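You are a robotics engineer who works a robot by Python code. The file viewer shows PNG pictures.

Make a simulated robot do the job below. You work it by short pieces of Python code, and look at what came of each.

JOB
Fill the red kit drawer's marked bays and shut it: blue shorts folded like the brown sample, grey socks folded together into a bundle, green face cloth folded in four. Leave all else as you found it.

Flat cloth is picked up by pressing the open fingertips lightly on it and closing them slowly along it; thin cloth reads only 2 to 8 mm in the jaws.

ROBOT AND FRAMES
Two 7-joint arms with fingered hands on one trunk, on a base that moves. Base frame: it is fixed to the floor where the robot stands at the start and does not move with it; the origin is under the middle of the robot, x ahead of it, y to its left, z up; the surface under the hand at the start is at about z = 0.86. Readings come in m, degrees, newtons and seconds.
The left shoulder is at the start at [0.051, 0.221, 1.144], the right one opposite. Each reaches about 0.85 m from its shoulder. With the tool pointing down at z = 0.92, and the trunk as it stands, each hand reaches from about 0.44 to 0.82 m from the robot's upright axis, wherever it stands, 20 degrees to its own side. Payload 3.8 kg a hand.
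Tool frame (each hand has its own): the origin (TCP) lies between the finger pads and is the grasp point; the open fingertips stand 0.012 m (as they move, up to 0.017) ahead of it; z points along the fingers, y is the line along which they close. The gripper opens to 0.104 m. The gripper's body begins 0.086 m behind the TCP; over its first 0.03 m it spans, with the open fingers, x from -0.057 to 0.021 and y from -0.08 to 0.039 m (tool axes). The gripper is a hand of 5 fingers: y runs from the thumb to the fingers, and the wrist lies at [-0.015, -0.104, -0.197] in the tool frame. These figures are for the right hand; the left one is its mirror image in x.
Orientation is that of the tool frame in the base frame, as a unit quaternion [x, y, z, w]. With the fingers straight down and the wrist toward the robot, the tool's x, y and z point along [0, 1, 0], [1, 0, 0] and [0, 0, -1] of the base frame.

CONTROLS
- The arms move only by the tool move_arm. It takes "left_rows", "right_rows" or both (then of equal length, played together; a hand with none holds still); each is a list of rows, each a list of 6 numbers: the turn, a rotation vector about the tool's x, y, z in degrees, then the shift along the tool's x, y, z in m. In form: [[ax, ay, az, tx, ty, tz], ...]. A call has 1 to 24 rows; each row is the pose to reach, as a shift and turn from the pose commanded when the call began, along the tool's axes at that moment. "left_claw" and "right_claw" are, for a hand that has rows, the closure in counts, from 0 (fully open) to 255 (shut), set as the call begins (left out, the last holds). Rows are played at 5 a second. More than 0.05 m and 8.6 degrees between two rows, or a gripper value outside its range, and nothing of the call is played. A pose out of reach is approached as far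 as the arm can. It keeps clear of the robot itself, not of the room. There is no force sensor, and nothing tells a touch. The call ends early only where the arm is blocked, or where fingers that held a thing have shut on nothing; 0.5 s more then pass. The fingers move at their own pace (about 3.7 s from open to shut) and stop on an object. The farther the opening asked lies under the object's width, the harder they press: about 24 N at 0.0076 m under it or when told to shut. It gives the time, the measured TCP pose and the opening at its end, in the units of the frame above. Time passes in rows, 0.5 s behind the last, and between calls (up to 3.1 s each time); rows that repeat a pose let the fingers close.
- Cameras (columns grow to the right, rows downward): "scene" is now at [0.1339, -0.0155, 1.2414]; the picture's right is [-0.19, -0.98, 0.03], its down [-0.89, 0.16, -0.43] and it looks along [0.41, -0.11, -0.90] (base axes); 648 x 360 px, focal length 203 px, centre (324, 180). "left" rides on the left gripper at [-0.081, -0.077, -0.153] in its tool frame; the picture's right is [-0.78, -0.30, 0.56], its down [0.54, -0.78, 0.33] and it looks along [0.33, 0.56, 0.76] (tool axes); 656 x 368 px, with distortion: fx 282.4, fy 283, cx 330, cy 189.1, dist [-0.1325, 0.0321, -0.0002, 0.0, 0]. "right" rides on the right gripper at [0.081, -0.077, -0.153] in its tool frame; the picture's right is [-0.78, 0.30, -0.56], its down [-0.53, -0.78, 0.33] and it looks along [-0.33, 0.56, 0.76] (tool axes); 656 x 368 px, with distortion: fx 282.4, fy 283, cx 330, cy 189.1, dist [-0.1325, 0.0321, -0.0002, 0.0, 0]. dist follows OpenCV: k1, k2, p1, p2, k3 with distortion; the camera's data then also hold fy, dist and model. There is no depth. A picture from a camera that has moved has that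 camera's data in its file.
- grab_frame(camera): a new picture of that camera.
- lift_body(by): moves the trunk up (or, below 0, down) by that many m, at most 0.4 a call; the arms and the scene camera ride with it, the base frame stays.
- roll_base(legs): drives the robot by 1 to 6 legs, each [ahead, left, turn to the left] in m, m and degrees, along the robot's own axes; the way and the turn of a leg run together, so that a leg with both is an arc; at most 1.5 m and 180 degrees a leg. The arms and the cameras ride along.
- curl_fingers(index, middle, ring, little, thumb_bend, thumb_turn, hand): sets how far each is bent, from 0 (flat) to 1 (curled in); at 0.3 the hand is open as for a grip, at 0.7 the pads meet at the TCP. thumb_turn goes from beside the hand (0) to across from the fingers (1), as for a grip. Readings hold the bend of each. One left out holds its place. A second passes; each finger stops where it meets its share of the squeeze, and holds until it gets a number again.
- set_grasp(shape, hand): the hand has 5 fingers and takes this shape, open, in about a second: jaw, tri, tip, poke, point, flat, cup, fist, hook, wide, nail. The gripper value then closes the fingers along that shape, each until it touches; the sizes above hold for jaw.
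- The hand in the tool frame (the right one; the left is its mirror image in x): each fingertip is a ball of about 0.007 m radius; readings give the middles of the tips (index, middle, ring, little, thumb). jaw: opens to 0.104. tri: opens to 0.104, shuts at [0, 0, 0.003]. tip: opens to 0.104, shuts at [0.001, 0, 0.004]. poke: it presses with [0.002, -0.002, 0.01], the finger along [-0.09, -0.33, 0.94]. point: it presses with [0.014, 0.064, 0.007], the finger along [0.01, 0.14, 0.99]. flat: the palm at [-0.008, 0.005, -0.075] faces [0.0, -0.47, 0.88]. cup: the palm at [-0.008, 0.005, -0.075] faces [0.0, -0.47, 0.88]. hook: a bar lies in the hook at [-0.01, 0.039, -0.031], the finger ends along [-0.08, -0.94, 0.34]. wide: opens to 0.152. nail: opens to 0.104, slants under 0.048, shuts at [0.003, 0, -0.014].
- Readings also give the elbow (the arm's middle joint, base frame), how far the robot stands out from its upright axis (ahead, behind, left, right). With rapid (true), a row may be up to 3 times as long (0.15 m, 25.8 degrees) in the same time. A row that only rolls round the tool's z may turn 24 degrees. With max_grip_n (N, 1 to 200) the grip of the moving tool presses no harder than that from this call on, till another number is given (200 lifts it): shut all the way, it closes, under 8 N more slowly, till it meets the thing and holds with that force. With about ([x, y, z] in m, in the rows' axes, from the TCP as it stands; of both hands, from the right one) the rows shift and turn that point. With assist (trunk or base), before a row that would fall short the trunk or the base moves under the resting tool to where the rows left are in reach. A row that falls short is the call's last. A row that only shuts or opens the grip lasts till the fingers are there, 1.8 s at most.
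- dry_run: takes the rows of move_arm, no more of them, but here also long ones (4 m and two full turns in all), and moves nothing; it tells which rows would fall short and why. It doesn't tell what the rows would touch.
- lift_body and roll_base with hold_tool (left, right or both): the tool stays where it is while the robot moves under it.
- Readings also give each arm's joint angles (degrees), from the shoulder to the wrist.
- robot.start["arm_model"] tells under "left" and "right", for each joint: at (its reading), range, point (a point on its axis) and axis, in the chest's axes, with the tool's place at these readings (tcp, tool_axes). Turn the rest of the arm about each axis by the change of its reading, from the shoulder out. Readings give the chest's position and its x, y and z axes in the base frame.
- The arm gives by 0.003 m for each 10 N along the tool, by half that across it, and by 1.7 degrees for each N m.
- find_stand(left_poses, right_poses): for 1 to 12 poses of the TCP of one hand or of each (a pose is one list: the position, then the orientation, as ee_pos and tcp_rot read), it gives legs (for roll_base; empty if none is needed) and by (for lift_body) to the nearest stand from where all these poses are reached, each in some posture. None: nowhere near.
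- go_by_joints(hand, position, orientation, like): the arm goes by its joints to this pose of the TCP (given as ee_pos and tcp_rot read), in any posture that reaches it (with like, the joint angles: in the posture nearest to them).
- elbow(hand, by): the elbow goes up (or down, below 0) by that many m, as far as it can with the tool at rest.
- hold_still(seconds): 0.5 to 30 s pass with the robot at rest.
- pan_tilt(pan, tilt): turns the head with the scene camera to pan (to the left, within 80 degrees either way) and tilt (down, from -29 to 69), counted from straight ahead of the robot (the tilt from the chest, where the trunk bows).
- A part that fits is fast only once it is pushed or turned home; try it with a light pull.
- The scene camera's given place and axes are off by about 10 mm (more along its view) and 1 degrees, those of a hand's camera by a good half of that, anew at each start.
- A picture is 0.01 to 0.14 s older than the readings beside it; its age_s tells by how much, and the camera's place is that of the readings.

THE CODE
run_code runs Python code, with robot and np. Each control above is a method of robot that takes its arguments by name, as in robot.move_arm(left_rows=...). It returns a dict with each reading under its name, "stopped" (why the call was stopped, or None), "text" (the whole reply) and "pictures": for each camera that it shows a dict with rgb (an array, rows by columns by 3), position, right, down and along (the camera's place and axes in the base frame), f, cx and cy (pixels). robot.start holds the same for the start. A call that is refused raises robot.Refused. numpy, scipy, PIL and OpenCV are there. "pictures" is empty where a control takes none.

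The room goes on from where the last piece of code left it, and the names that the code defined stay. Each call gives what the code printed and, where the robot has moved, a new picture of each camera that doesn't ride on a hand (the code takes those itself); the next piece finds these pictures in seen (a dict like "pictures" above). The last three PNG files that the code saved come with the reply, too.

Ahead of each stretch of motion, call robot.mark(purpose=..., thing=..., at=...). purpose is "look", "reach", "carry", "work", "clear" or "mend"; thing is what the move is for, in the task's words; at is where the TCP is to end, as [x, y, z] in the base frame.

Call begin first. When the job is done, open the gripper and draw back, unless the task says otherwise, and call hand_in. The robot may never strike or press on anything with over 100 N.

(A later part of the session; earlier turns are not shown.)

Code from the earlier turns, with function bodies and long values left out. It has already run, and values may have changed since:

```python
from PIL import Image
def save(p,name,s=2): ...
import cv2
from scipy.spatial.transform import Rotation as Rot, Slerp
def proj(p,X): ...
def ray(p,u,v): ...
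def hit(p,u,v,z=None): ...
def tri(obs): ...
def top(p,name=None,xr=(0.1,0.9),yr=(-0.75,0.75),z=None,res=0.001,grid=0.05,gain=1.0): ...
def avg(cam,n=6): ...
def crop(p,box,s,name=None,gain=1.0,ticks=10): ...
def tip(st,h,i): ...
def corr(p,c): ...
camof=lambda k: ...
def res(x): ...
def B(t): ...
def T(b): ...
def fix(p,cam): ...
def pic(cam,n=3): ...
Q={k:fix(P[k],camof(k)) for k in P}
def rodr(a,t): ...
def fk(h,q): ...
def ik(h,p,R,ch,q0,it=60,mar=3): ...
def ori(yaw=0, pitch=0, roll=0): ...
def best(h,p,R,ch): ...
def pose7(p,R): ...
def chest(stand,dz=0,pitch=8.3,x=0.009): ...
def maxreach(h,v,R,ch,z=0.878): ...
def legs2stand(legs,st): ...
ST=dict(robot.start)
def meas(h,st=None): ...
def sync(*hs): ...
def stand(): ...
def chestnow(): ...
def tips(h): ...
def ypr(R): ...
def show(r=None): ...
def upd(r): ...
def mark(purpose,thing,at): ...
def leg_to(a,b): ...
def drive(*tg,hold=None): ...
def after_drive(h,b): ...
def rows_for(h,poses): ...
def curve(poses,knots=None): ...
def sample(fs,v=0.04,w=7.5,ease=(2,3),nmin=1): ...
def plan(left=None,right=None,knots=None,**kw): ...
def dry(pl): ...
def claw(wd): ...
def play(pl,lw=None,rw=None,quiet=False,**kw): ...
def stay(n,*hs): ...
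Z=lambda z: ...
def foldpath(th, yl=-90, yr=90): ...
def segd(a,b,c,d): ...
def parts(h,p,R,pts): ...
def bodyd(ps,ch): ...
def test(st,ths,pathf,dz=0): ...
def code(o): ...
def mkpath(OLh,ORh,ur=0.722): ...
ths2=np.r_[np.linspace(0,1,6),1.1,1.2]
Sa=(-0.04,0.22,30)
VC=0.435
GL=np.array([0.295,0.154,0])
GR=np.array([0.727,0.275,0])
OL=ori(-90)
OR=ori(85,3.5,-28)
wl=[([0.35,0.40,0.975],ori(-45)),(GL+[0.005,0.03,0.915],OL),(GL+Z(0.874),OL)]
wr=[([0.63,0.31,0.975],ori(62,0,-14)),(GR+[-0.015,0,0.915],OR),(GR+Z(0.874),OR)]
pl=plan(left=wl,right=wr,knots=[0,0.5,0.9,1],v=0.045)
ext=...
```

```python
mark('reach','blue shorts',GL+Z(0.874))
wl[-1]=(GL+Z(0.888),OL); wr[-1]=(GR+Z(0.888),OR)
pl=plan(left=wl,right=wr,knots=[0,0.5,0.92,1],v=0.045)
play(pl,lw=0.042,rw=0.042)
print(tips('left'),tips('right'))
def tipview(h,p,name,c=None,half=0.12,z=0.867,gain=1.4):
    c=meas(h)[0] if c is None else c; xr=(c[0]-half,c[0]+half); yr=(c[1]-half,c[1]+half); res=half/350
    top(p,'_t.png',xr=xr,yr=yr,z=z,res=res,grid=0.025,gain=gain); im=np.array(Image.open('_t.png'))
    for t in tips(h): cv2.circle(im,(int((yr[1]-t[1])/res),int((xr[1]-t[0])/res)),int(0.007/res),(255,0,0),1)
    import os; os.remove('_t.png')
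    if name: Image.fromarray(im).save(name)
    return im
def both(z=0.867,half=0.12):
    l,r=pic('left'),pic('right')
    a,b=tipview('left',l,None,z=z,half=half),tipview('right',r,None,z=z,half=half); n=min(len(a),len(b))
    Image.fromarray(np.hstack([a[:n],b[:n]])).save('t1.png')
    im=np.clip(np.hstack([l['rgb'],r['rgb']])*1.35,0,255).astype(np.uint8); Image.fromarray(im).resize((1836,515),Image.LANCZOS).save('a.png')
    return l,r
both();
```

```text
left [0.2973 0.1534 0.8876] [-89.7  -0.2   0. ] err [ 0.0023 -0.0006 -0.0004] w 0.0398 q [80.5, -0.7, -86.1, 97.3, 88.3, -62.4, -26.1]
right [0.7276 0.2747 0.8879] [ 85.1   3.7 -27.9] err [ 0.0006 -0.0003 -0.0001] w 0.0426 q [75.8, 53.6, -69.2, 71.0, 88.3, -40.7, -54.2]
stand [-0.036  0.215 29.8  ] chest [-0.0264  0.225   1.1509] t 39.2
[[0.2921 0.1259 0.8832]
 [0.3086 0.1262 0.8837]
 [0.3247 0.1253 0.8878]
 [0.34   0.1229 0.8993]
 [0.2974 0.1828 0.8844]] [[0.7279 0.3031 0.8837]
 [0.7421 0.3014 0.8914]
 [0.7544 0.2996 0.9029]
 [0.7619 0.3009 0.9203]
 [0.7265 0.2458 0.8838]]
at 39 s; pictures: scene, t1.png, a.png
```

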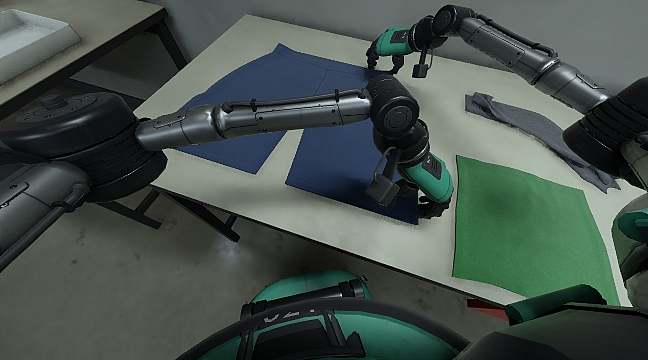

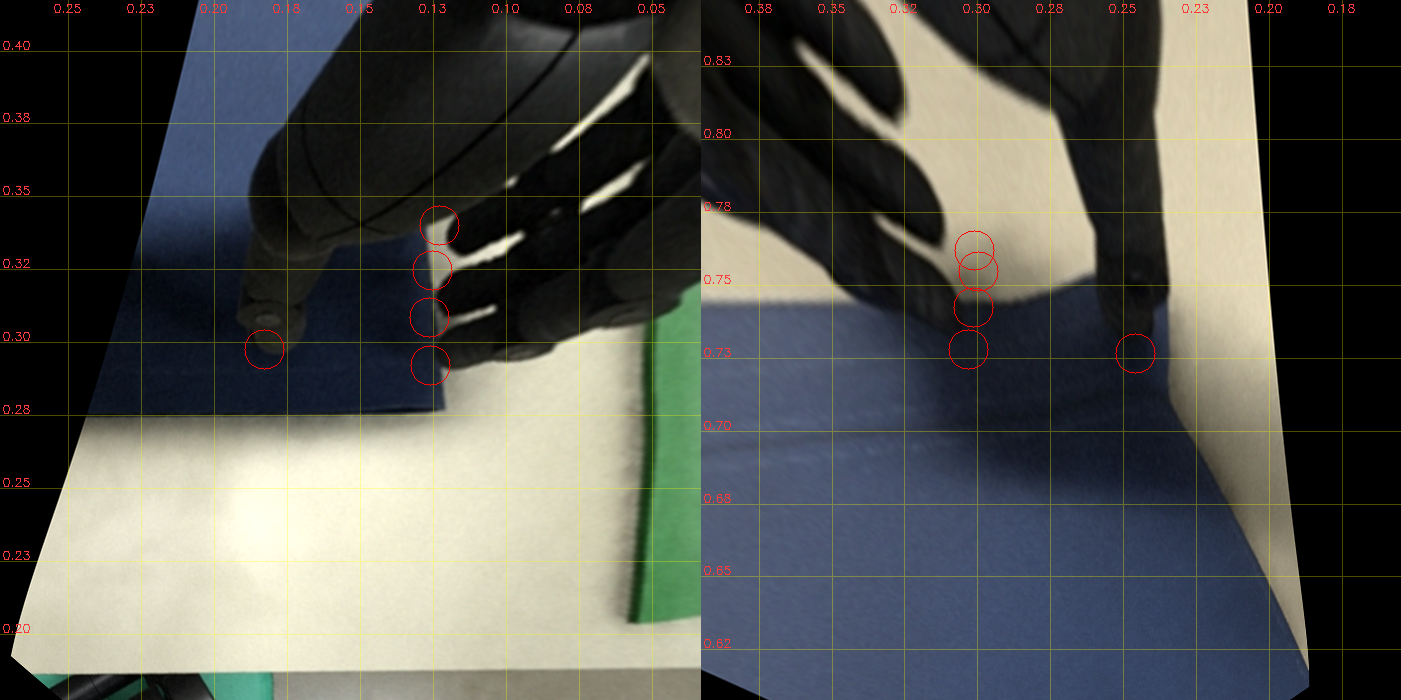

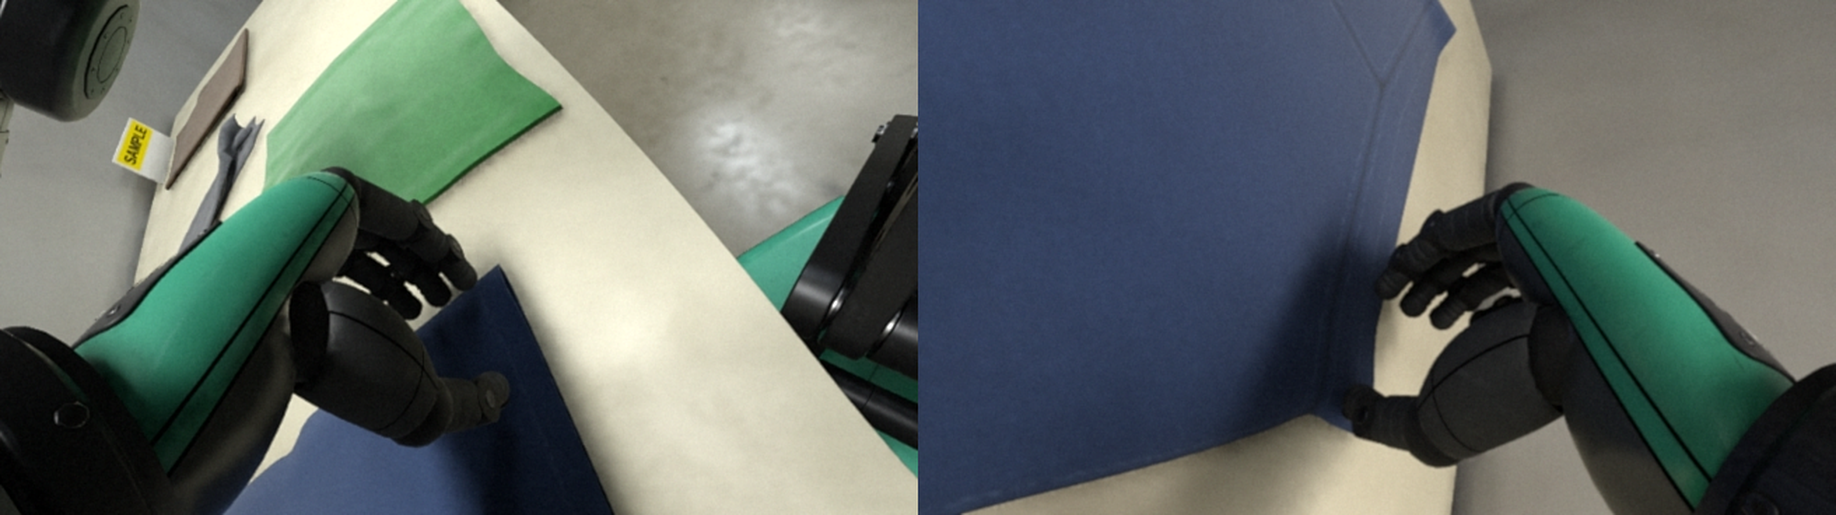

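```python
GL=np.array([0.294,0.161,0]); GR=np.array([0.723,0.276,0])
pl=plan(left=[(GL+Z(0.873),OL)],right=[(GR+Z(0.873),OR)],v=0.008,ease=(1,2))
play(pl); print(tips('left')[:,2],tips('right')[:,2])
sh=np.array([0.004,0.007,0.010,0.013,0.016,0.018,0.02,0.02,0.02,0.02]); pit=[4,4.7,5.5,6.5,7.5,8,8,8,8,8]
pl={'left':[(GL+[0,s,0.873],OL) for s in sh],'right':[(GR+[0,s,0.873],ori(85,a,-28)) for s,a in zip(sh,pit)]}
play(pl,lw=0,rw=0); print(tips('left'),tips('right'))
both();
```

```text
left [0.2953 0.1598 0.8742] [-89.7  -0.1   0. ] err [ 0.0013 -0.0012  0.0012] w 0.04 q [79.2, 0.8, -87.0, 97.8, 87.5, -61.5, -27.2]
right [0.7232 0.2752 0.8765] [ 85.    3.9 -28.2] err [ 0.0002 -0.0008  0.0035] w 0.0427 q [74.3, 53.8, -69.3, 71.8, 87.6, -39.0, -53.7]
stand [-0.036  0.215 29.8  ] chest [-0.0271  0.2248  1.1512] t 40.4
[0.8698 0.8703 0.8744 0.8859 0.8709] [0.8723 0.8801 0.8917 0.9091 0.8732]
left [0.2954 0.1806 0.8748] [-89.7  -0.1   0.1] err [ 0.0014 -0.0004  0.0018] w 0.0 q [79.1, 4.2, -86.2, 99.7, 88.4, -62.3, -28.9]
right [0.7227 0.2961 0.8784] [ 85.3   8.4 -28.4] err [-0.0003  0.0001  0.0054] w 0.0 q [72.5, 52.4, -67.6, 71.2, 89.8, -35.4, -55.0]
stand [-0.036  0.215 29.8  ] chest [-0.0275  0.2248  1.1511] t 42.9
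[[0.2903 0.1763 0.8702]
 [0.3063 0.1735 0.8699]
 [0.3229 0.1797 0.8746]
 [0.3378 0.1788 0.8873]
 [0.2978 0.1929 0.8712]] [[0.7192 0.3006 0.872 ]
 [0.7359 0.298  0.8803]
 [0.7479 0.2909 0.8911]
 [0.7543 0.2908 0.9099]
 [0.7242 0.2812 0.8736]]
at 43 s; pictures: scene, t1.png, a.png
```

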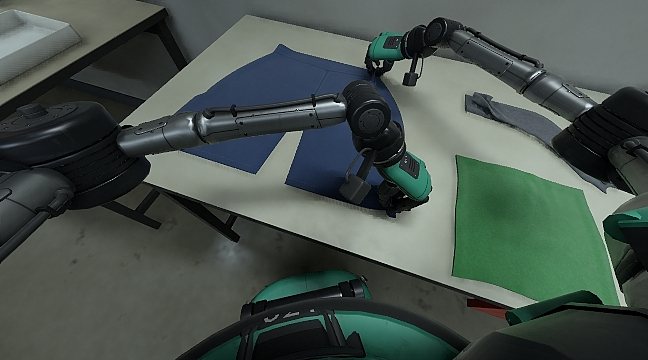

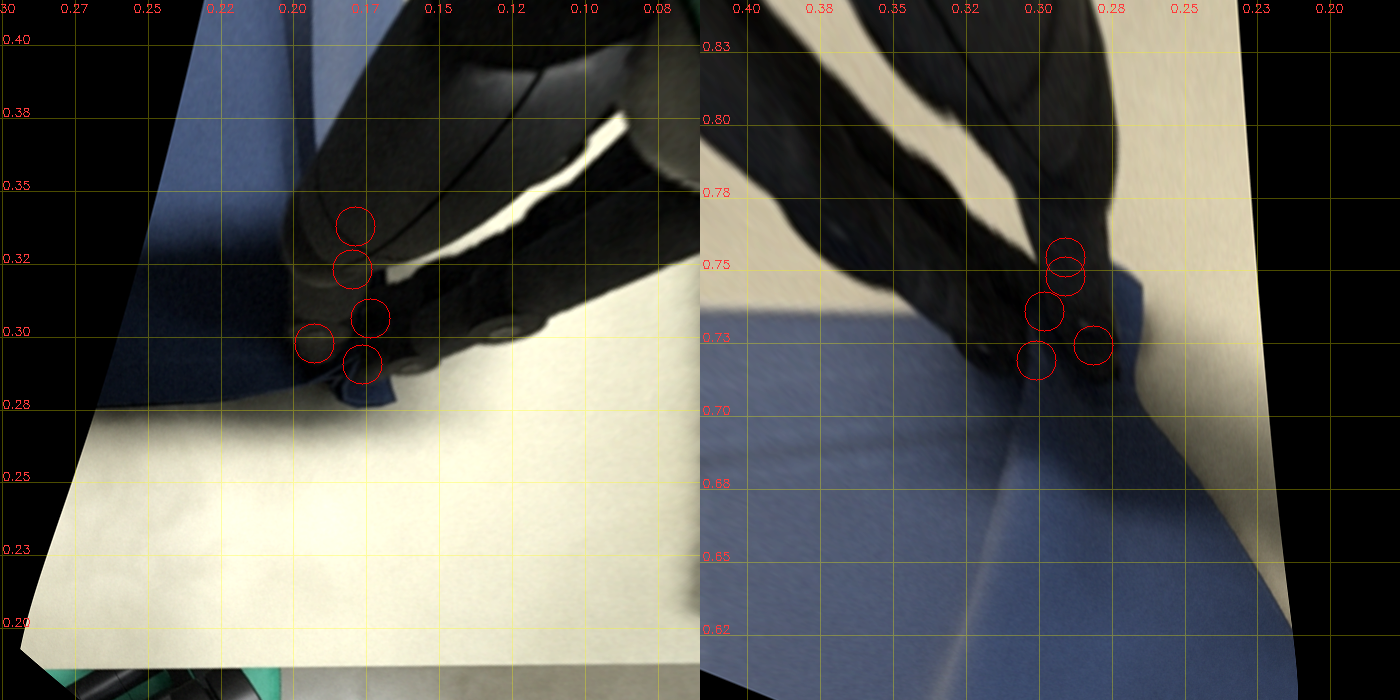

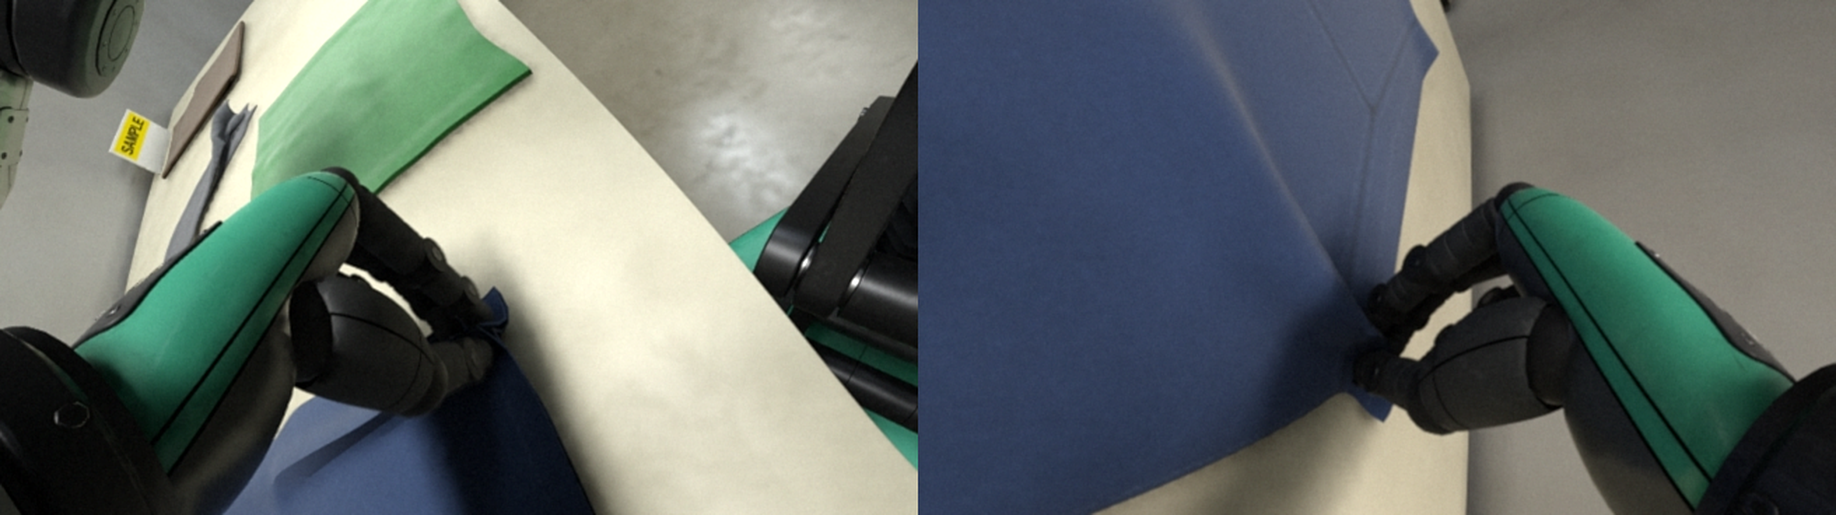

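```python
l,r=pic('left',8),pic('right',8)
Image.fromarray(np.hstack([crop(l,(290,170,400,280),7,None,2.5),crop(r,(270,190,380,300),7,None,2.5)])).save('a.png'); print(ST['left_bend'],ST['right_bend'])
```

```text
[0.69, 0.7, 0.71, 0.72, 0.67, 1.0] [0.7, 0.71, 0.72, 0.72, 0.67, 1.0]
at 44 s; pictures: a.png
```

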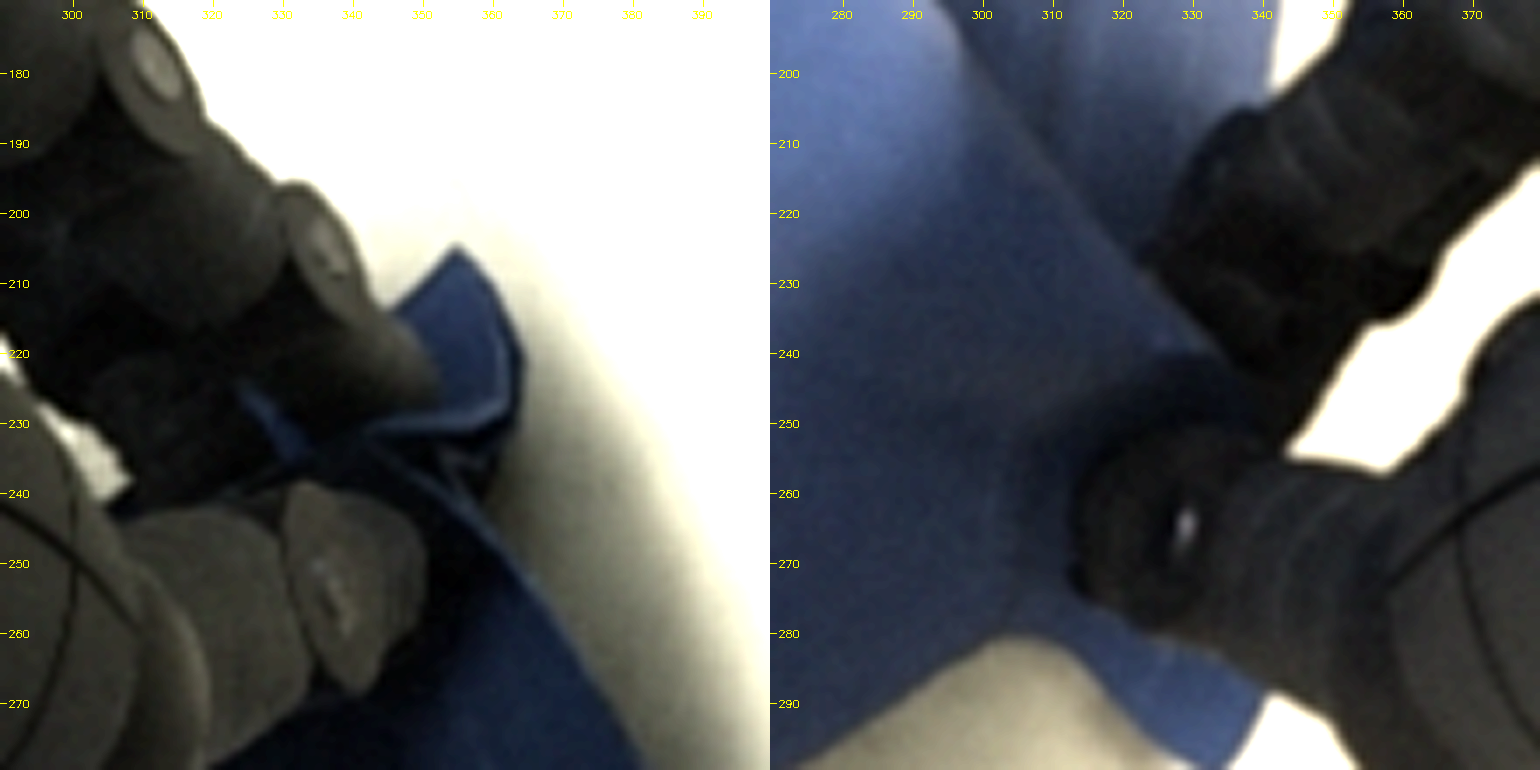

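```python
OR=ori(85,6,-28)
def arcL(t): return np.array([0.294,VC-0.254*np.cos(t),0.875+0.243*np.sin(t)])
def arcR(t): return np.array([0.723,VC-0.139*np.cos(t),0.877+0.122*np.sin(t)])
mark('work','blue shorts',arcL(np.radians(72)))
t1=np.radians(25)
pl=plan(left=lambda s:(arcL(s*t1),OL),right=lambda s:(arcR(s*t1),OR),v=0.03,ease=(3,1))
play(pl); both();
```

```text
left [0.2959 0.2042 0.9782] [-89.7  -0.1   0. ] err [ 0.0019 -0.0006  0.0005] w 0.0 q [87.6, 6.4, -76.2, 103.2, 97.9, -70.9, -25.6]
right [0.7232 0.3076 0.9289] [ 85.   6. -28.] err [ 0.0002 -0.0015  0.0003] w 0.0 q [80.5, 51.6, -69.9, 72.4, 86.3, -42.6, -48.5]
stand [-0.036  0.215 29.8  ] chest [-0.026   0.225   1.1499] t 45.1
at 45 s; pictures: scene, t1.png, a.png
```

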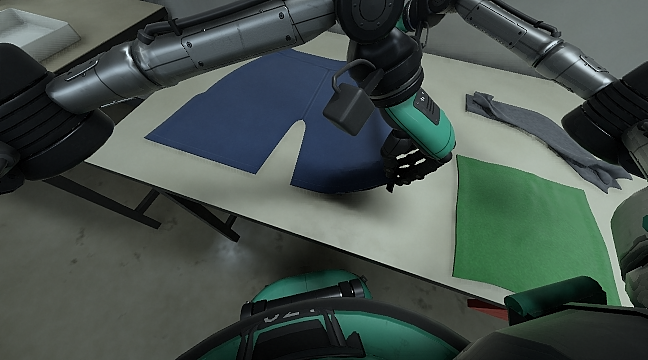

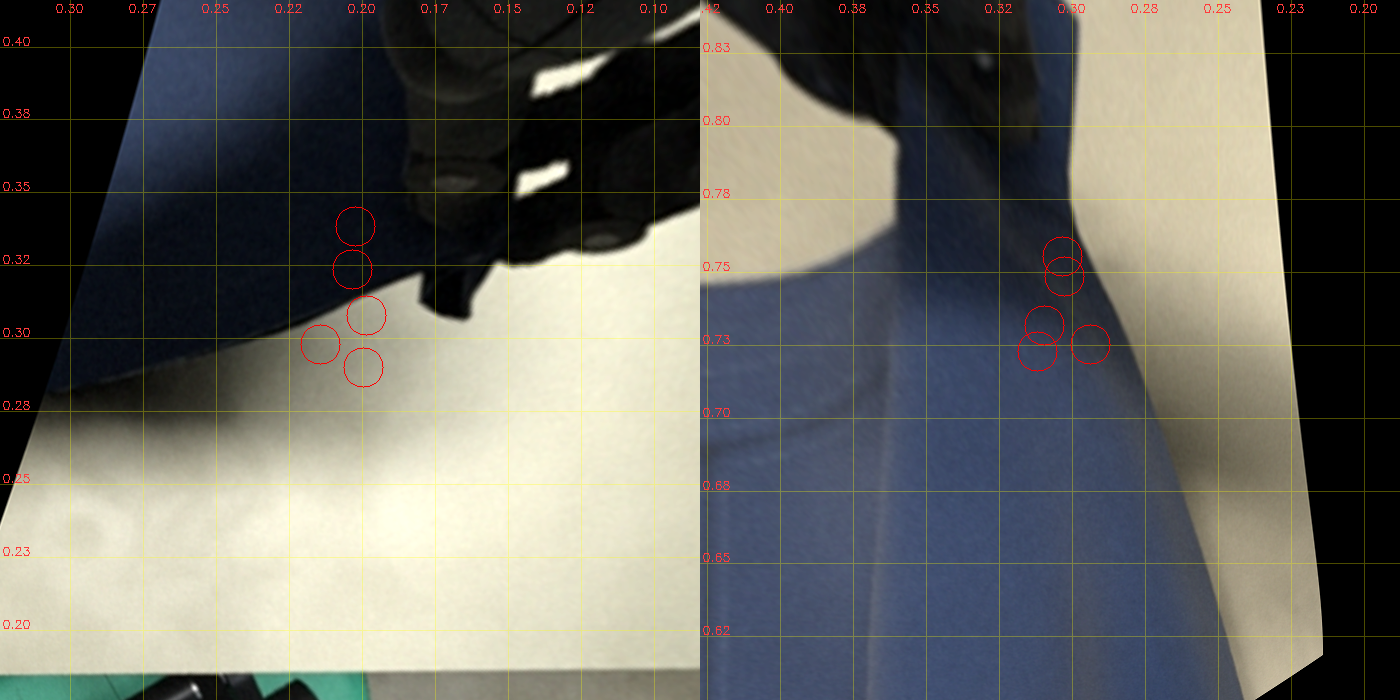

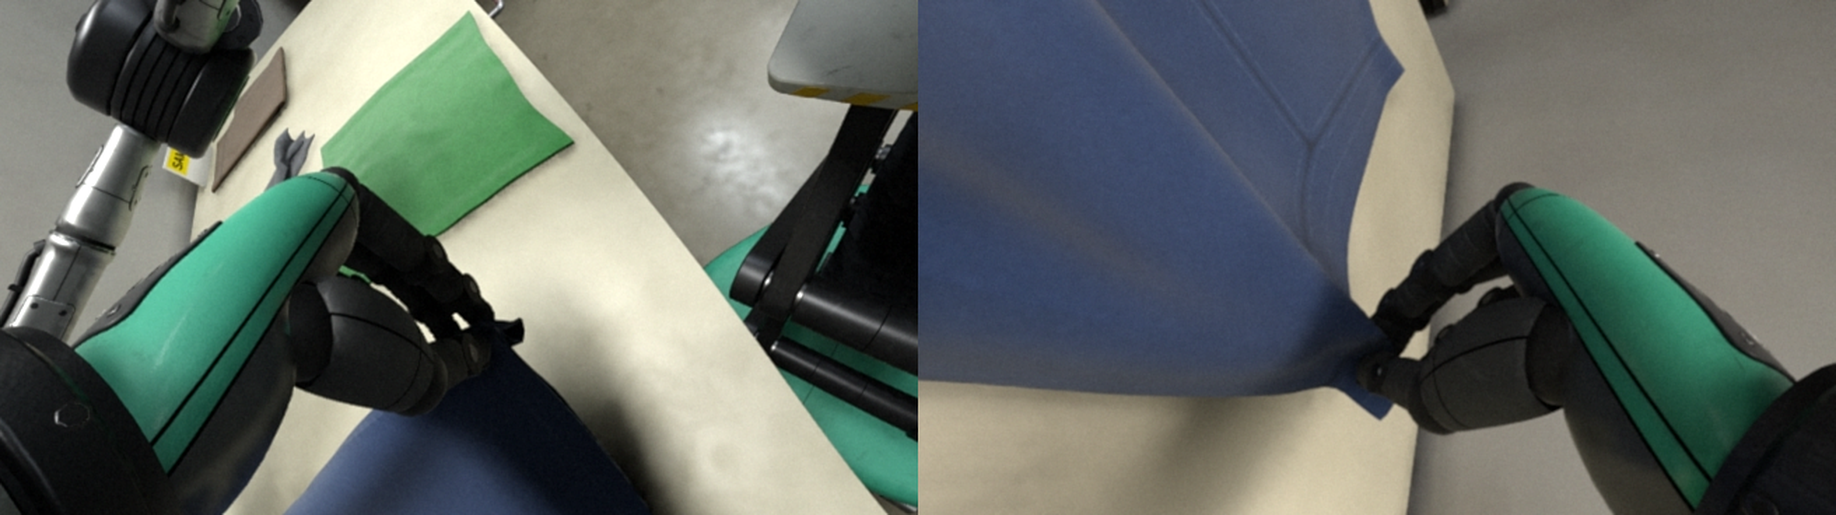

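```python
tl,tr=np.arccos(0.08/0.254),np.arccos(0.08/0.139)
pl=plan(left=lambda s:(arcL(t1+s*(tl-t1)),OL),right=lambda s:(arcR(t1+s*(tr-t1)),OR),v=0.035,ease=(2,2))
if dry(pl):
    r=play(pl)
    if not r['stopped']:
        s=stand(); mark('work','blue shorts',arcL(np.pi-tl))
        drive((s[0],s[1]+0.16,s[2])); both();
```

```text
7 rows: every row is in reach
left [0.296  0.3538 1.1056] [-89.7   0.1  -0. ] err [ 0.002  -0.0012 -0.    ] w 0.0 q [94.4, 22.2, -59.1, 100.8, 115.5, -90.0, -35.1]
right [0.723  0.3541 0.9778] [ 85.   6. -28.] err [-0.     -0.0009  0.001 ] w 0.0 q [86.6, 44.5, -69.6, 67.9, 82.8, -47.9, -44.0]
stand [-0.036  0.215 29.8  ] chest [-0.026   0.225   1.1495] t 47.3
left [0.2935 0.5139 1.1059] [-89.7  -0.2   0. ] err [0. 0. 0.] w 0.0 q [94.4, 22.2, -59.1, 100.7, 115.5, -90.1, -35.2]
right [0.7205 0.5137 0.9779] [ 84.9   6.  -28. ] err [0. 0. 0.] w 0.0 q [86.6, 44.5, -69.6, 67.9, 82.8, -47.9, -44.0]
stand [-0.04  0.38 29.8 ] chest [-0.0286  0.3852  1.1496] t 49.0
at 49 s; pictures: scene, t1.png, a.png
```

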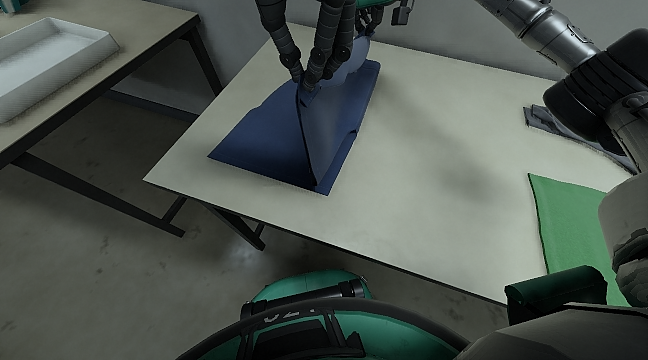

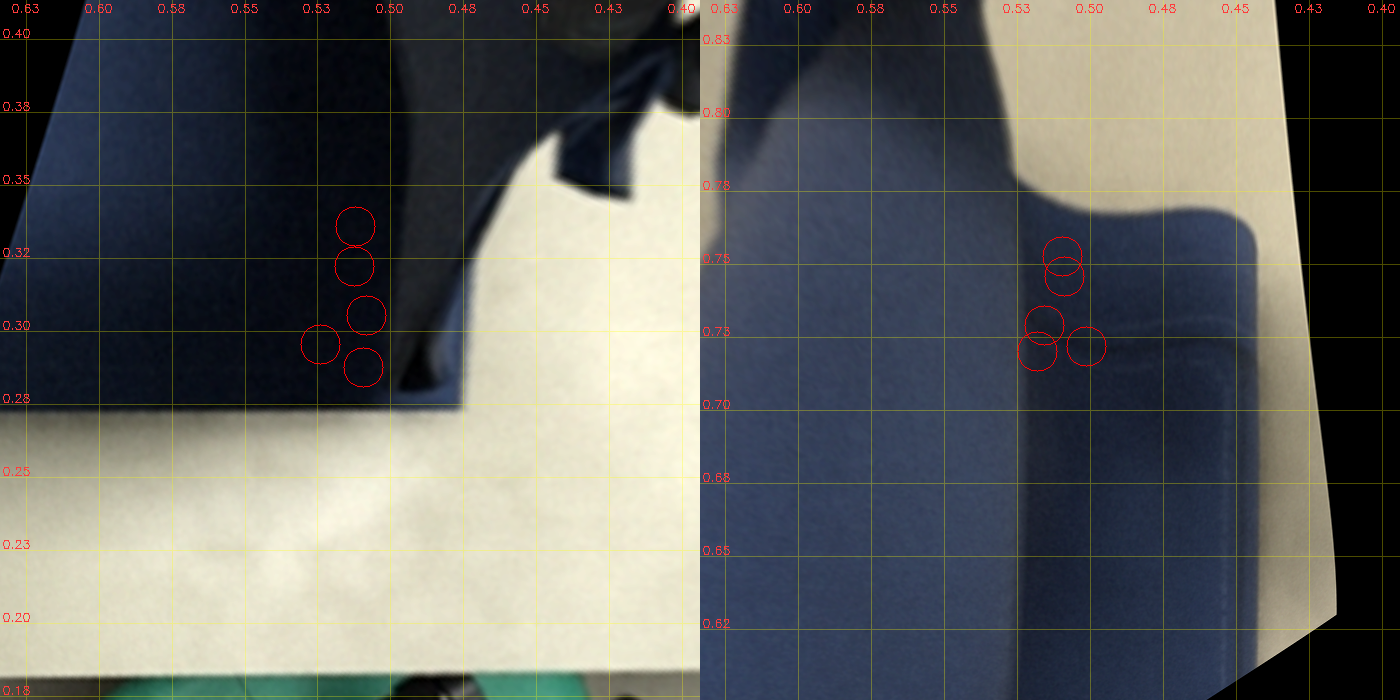

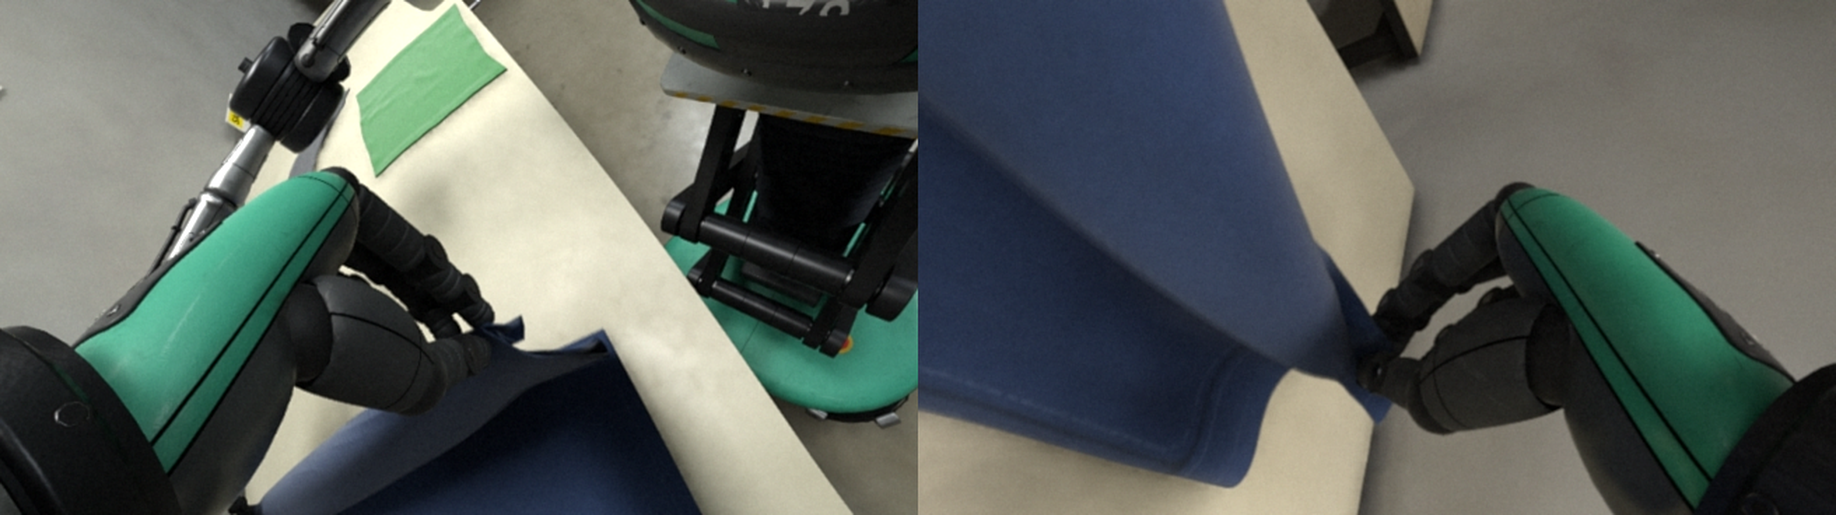

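```python
OL2=ori(-90,20,0); OR2=ori(85,0,-28)
def lerpR(a,b,s): return a*Rot.from_rotvec((a.inv()*b).as_rotvec()*s)
fL=lambda s:(arcL(np.pi-tl+s*(tl-np.radians(3.5)))+[0,0,0],lerpR(OL,OL2,s))
fR=lambda s:(arcR(np.pi-tr+s*(tr-np.radians(6))),lerpR(OR,OR2,s))
pl=plan(left=fL,right=fR,v=0.032,ease=(2,3)); print(fL(1)[0],fR(1)[0])
ext={'left':[(np.array([0.294,0.77,0.885]),OL)],'right':[(np.array([0.723,0.645,0.885]),OR2)]}
dry({h:pl[h]+ext[h] for h in pl})
if dry(pl):
    mark('work','blue shorts',fL(1)[0])
    play(pl); both(z=0.87); Q['s9']=pic('scene'); top(Q['s9'],'t2.png',xr=(0.15,0.9),yr=(0.25,0.9),z=0.87,res=0.0008,gain=1.3)
```

```text
[0.294  0.6885 0.8898] [0.723  0.5732 0.8898]
12 rows: every row is in reach
11 rows: every row is in reach
left [0.2933 0.6912 0.8893] [-90.1  20.1   0.1] err [-0.0007  0.0027 -0.0005] w 0.0 q [61.8, 41.7, -54.6, 84.9, 119.7, -90.3, -83.2]
right [0.7224 0.5765 0.8895] [ 84.8   0.  -28. ] err [-0.0006  0.0033 -0.0003] w 0.0 q [83.7, 28.6, -73.4, 50.5, 77.1, -43.9, -45.8]
stand [-0.04  0.38 29.8 ] chest [-0.0292  0.3881  1.1494] t 53.8
at 54 s; pictures: scene, t1.png, a.png, t2.png
```

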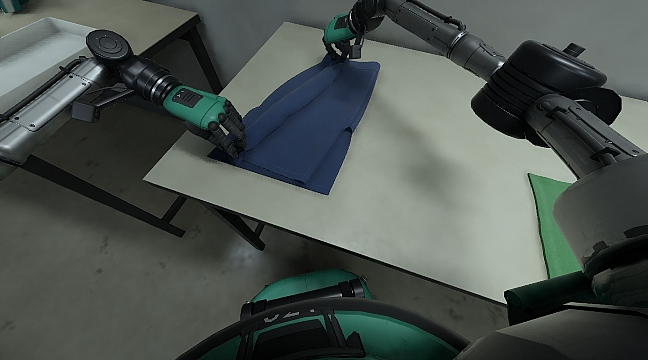

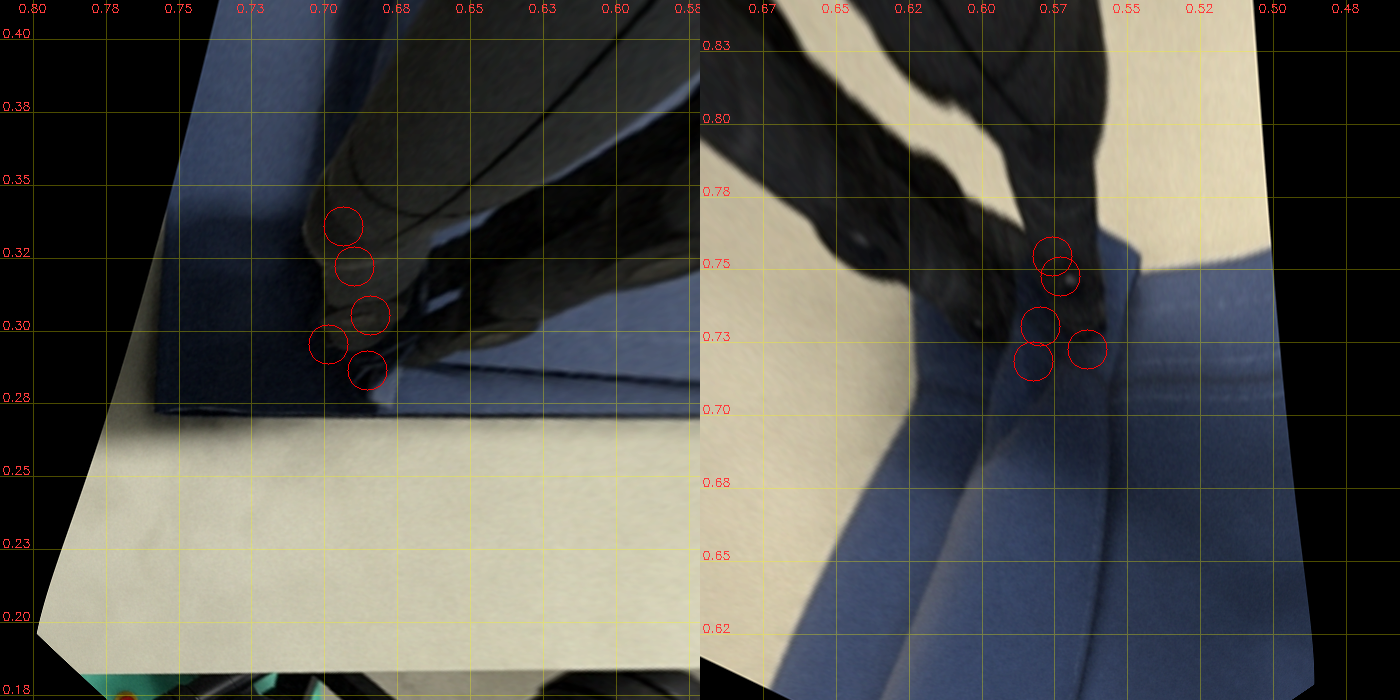

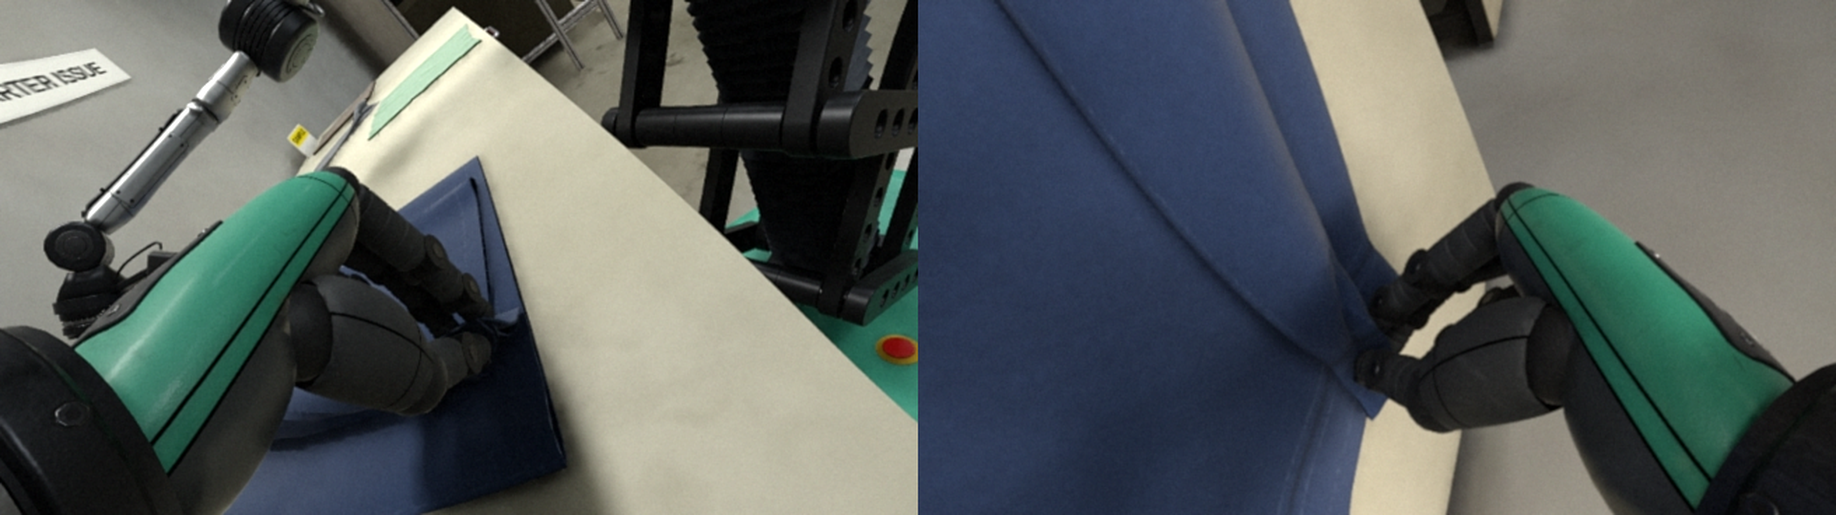

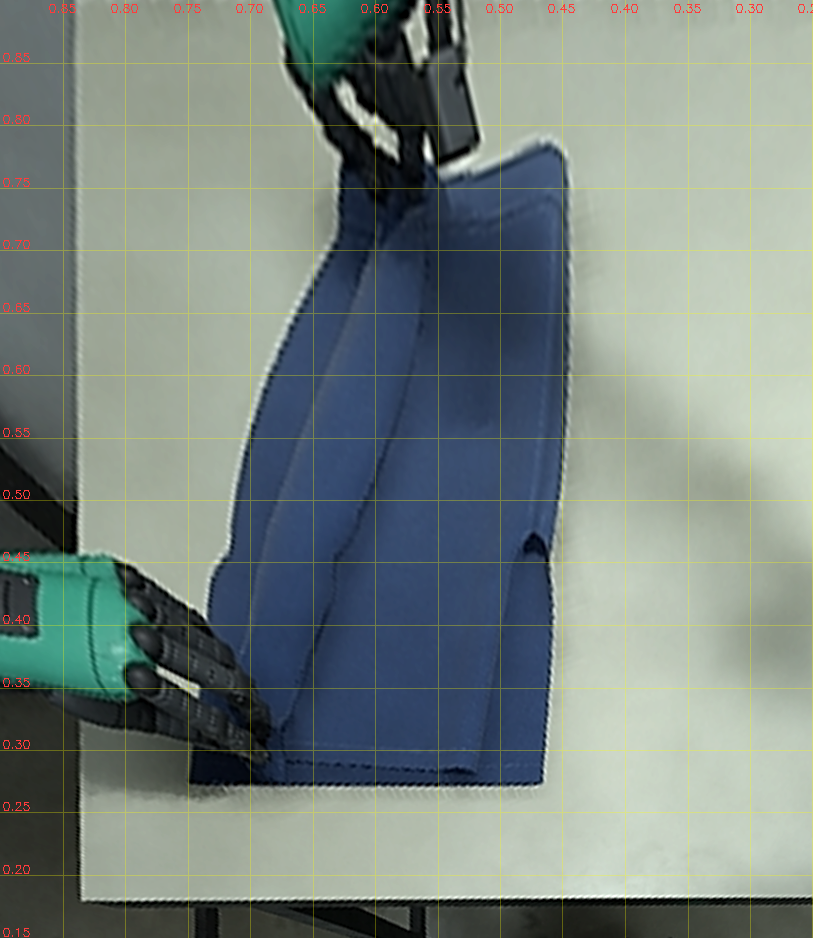

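```python
wl=[([0.296,0.665,0.99],lerpR(OL,OL2,0.6)),([0.303,0.58,1.085],lerpR(OL,OL2,0.25)),([0.312,0.478,1.133],OL)]
wr=[([0.723,0.562,0.93],OR2),([0.723,0.52,0.972],OR2),([0.723,0.475,0.993],OR2)]
pl=plan(left=wl,right=wr,knots=[0,0.3,0.68,1],v=0.04,ease=(2,2))
if dry(pl):
    mark('mend','blue shorts',wl[-1][0])
    play(pl); l,r=both(z=0.87); Q['s9']=pic('scene'); crop(Q['s9'],(240,40,420,220),5,'b.png',1.6)
```

```text
10 rows: every row is in reach
left [0.3114 0.4798 1.1331] [-89.9   0.4  -0.3] err [-0.0006  0.0018  0.0001] w 0.0 q [98.5, 13.9, -59.3, 93.1, 115.2, -90.4, -33.2]
right [0.7229 0.4769 0.9922] [ 84.8   0.  -28. ] err [-0.0001  0.0019 -0.0008] w 0.0 q [89.1, 47.3, -69.6, 69.0, 82.2, -55.2, -45.8]
stand [-0.04  0.38 29.8 ] chest [-0.029   0.388   1.1504] t 57.1
at 59 s; pictures: scene, t1.png, a.png, b.png
```

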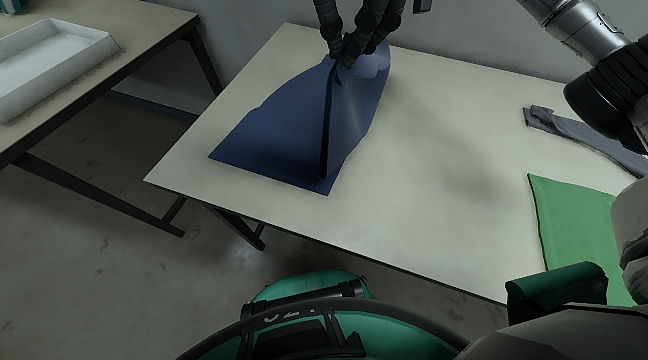

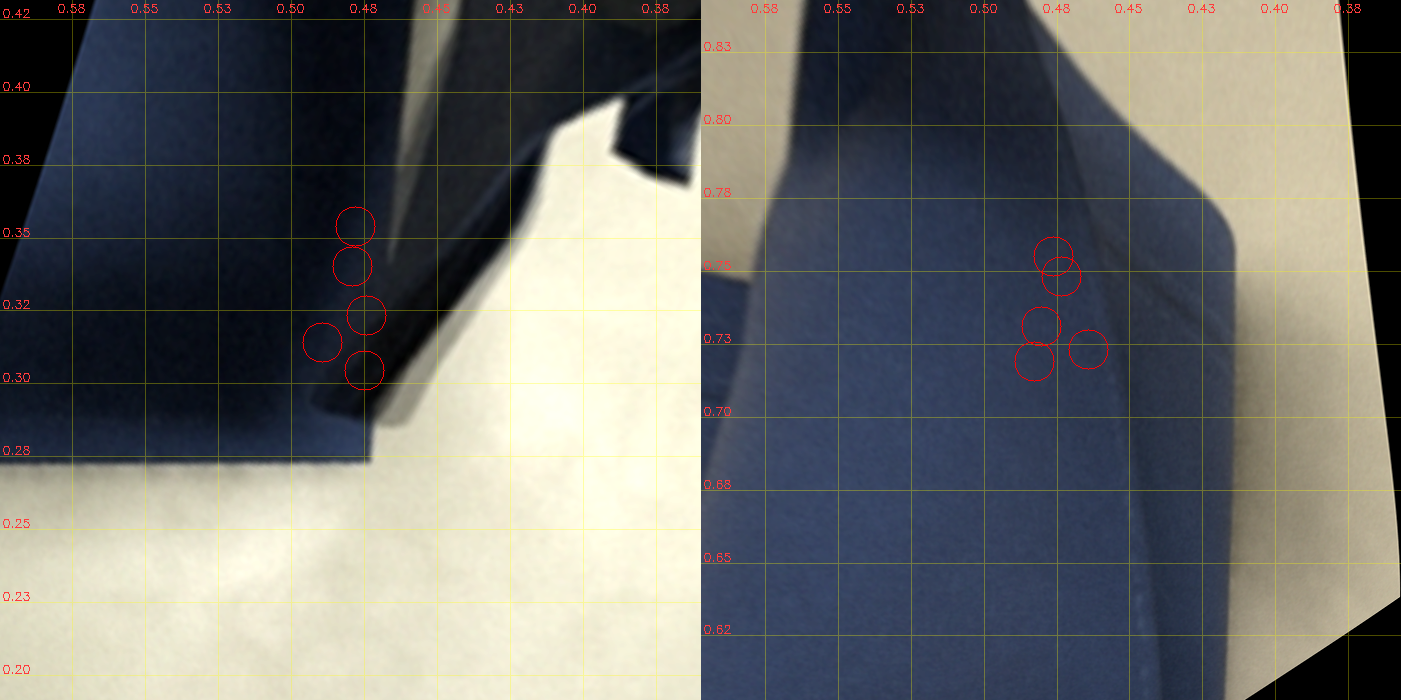

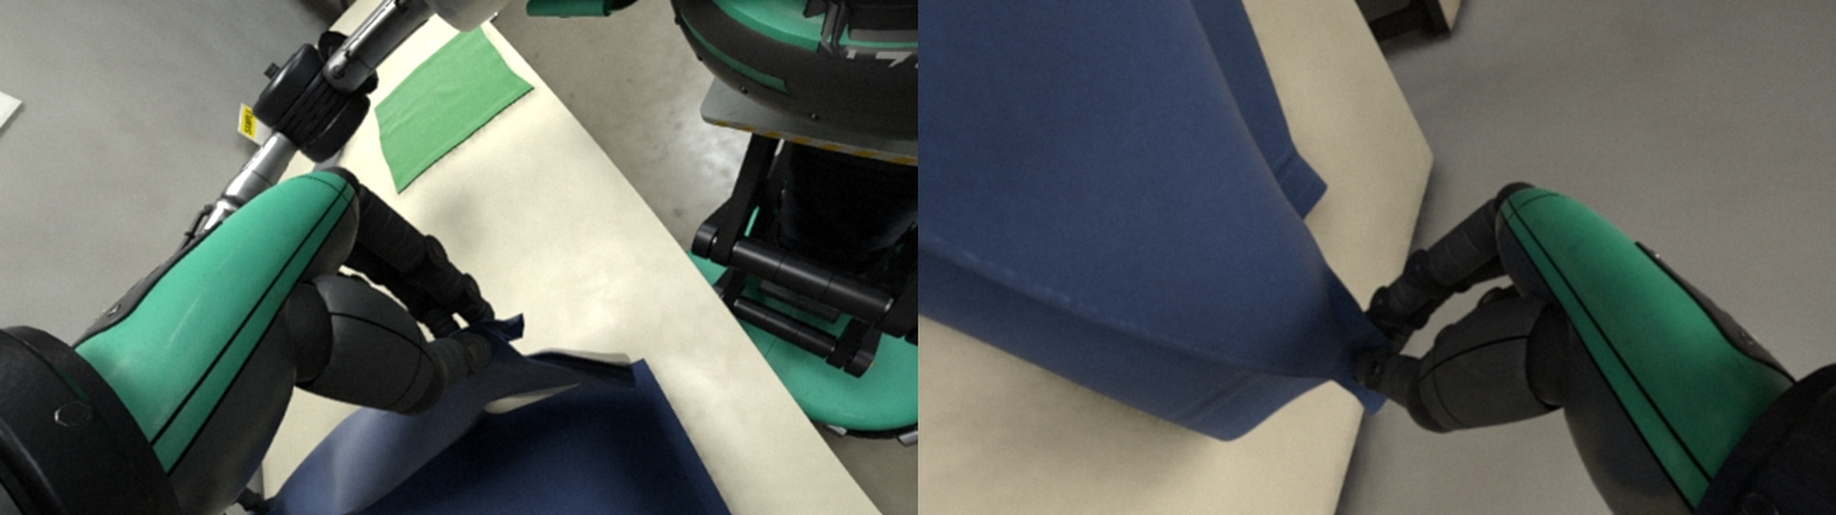

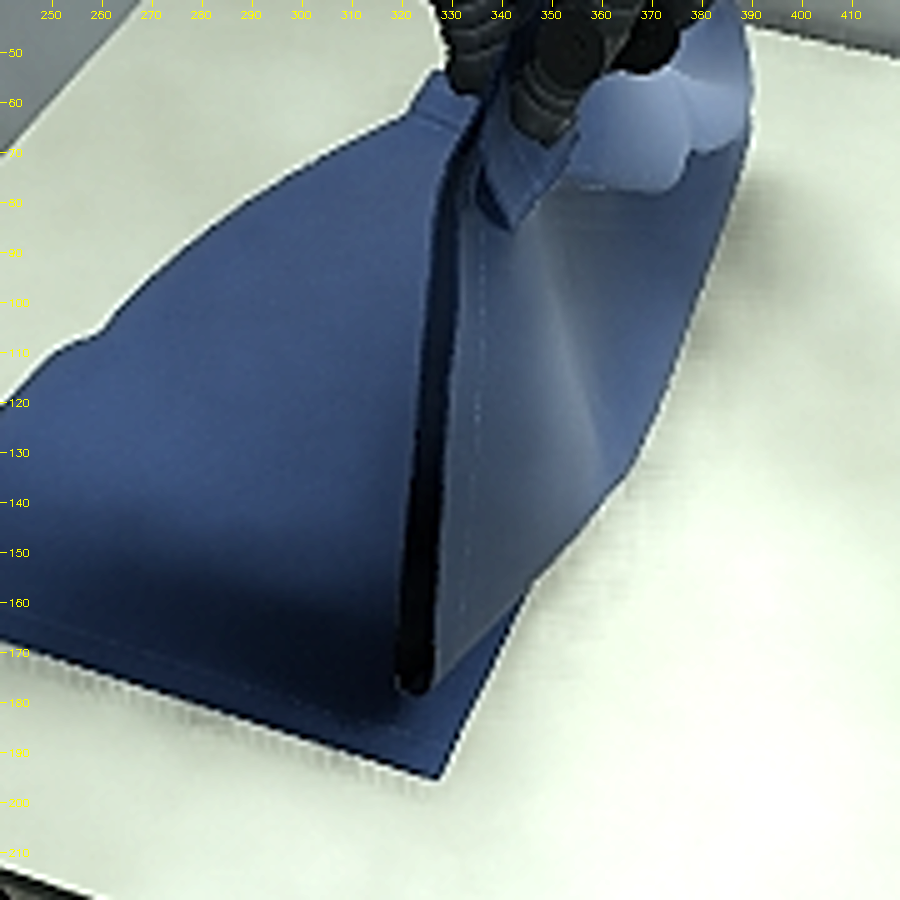

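```python
l=pic('left',2); s_=pic('scene',1)
Image.fromarray(np.hstack([crop(l,(330,210,480,330),6,None,2.0),crop(s_,(270,90,390,210),6,None,1.6)])).save('a.png')
```

```text
at 59 s; pictures: a.png
```

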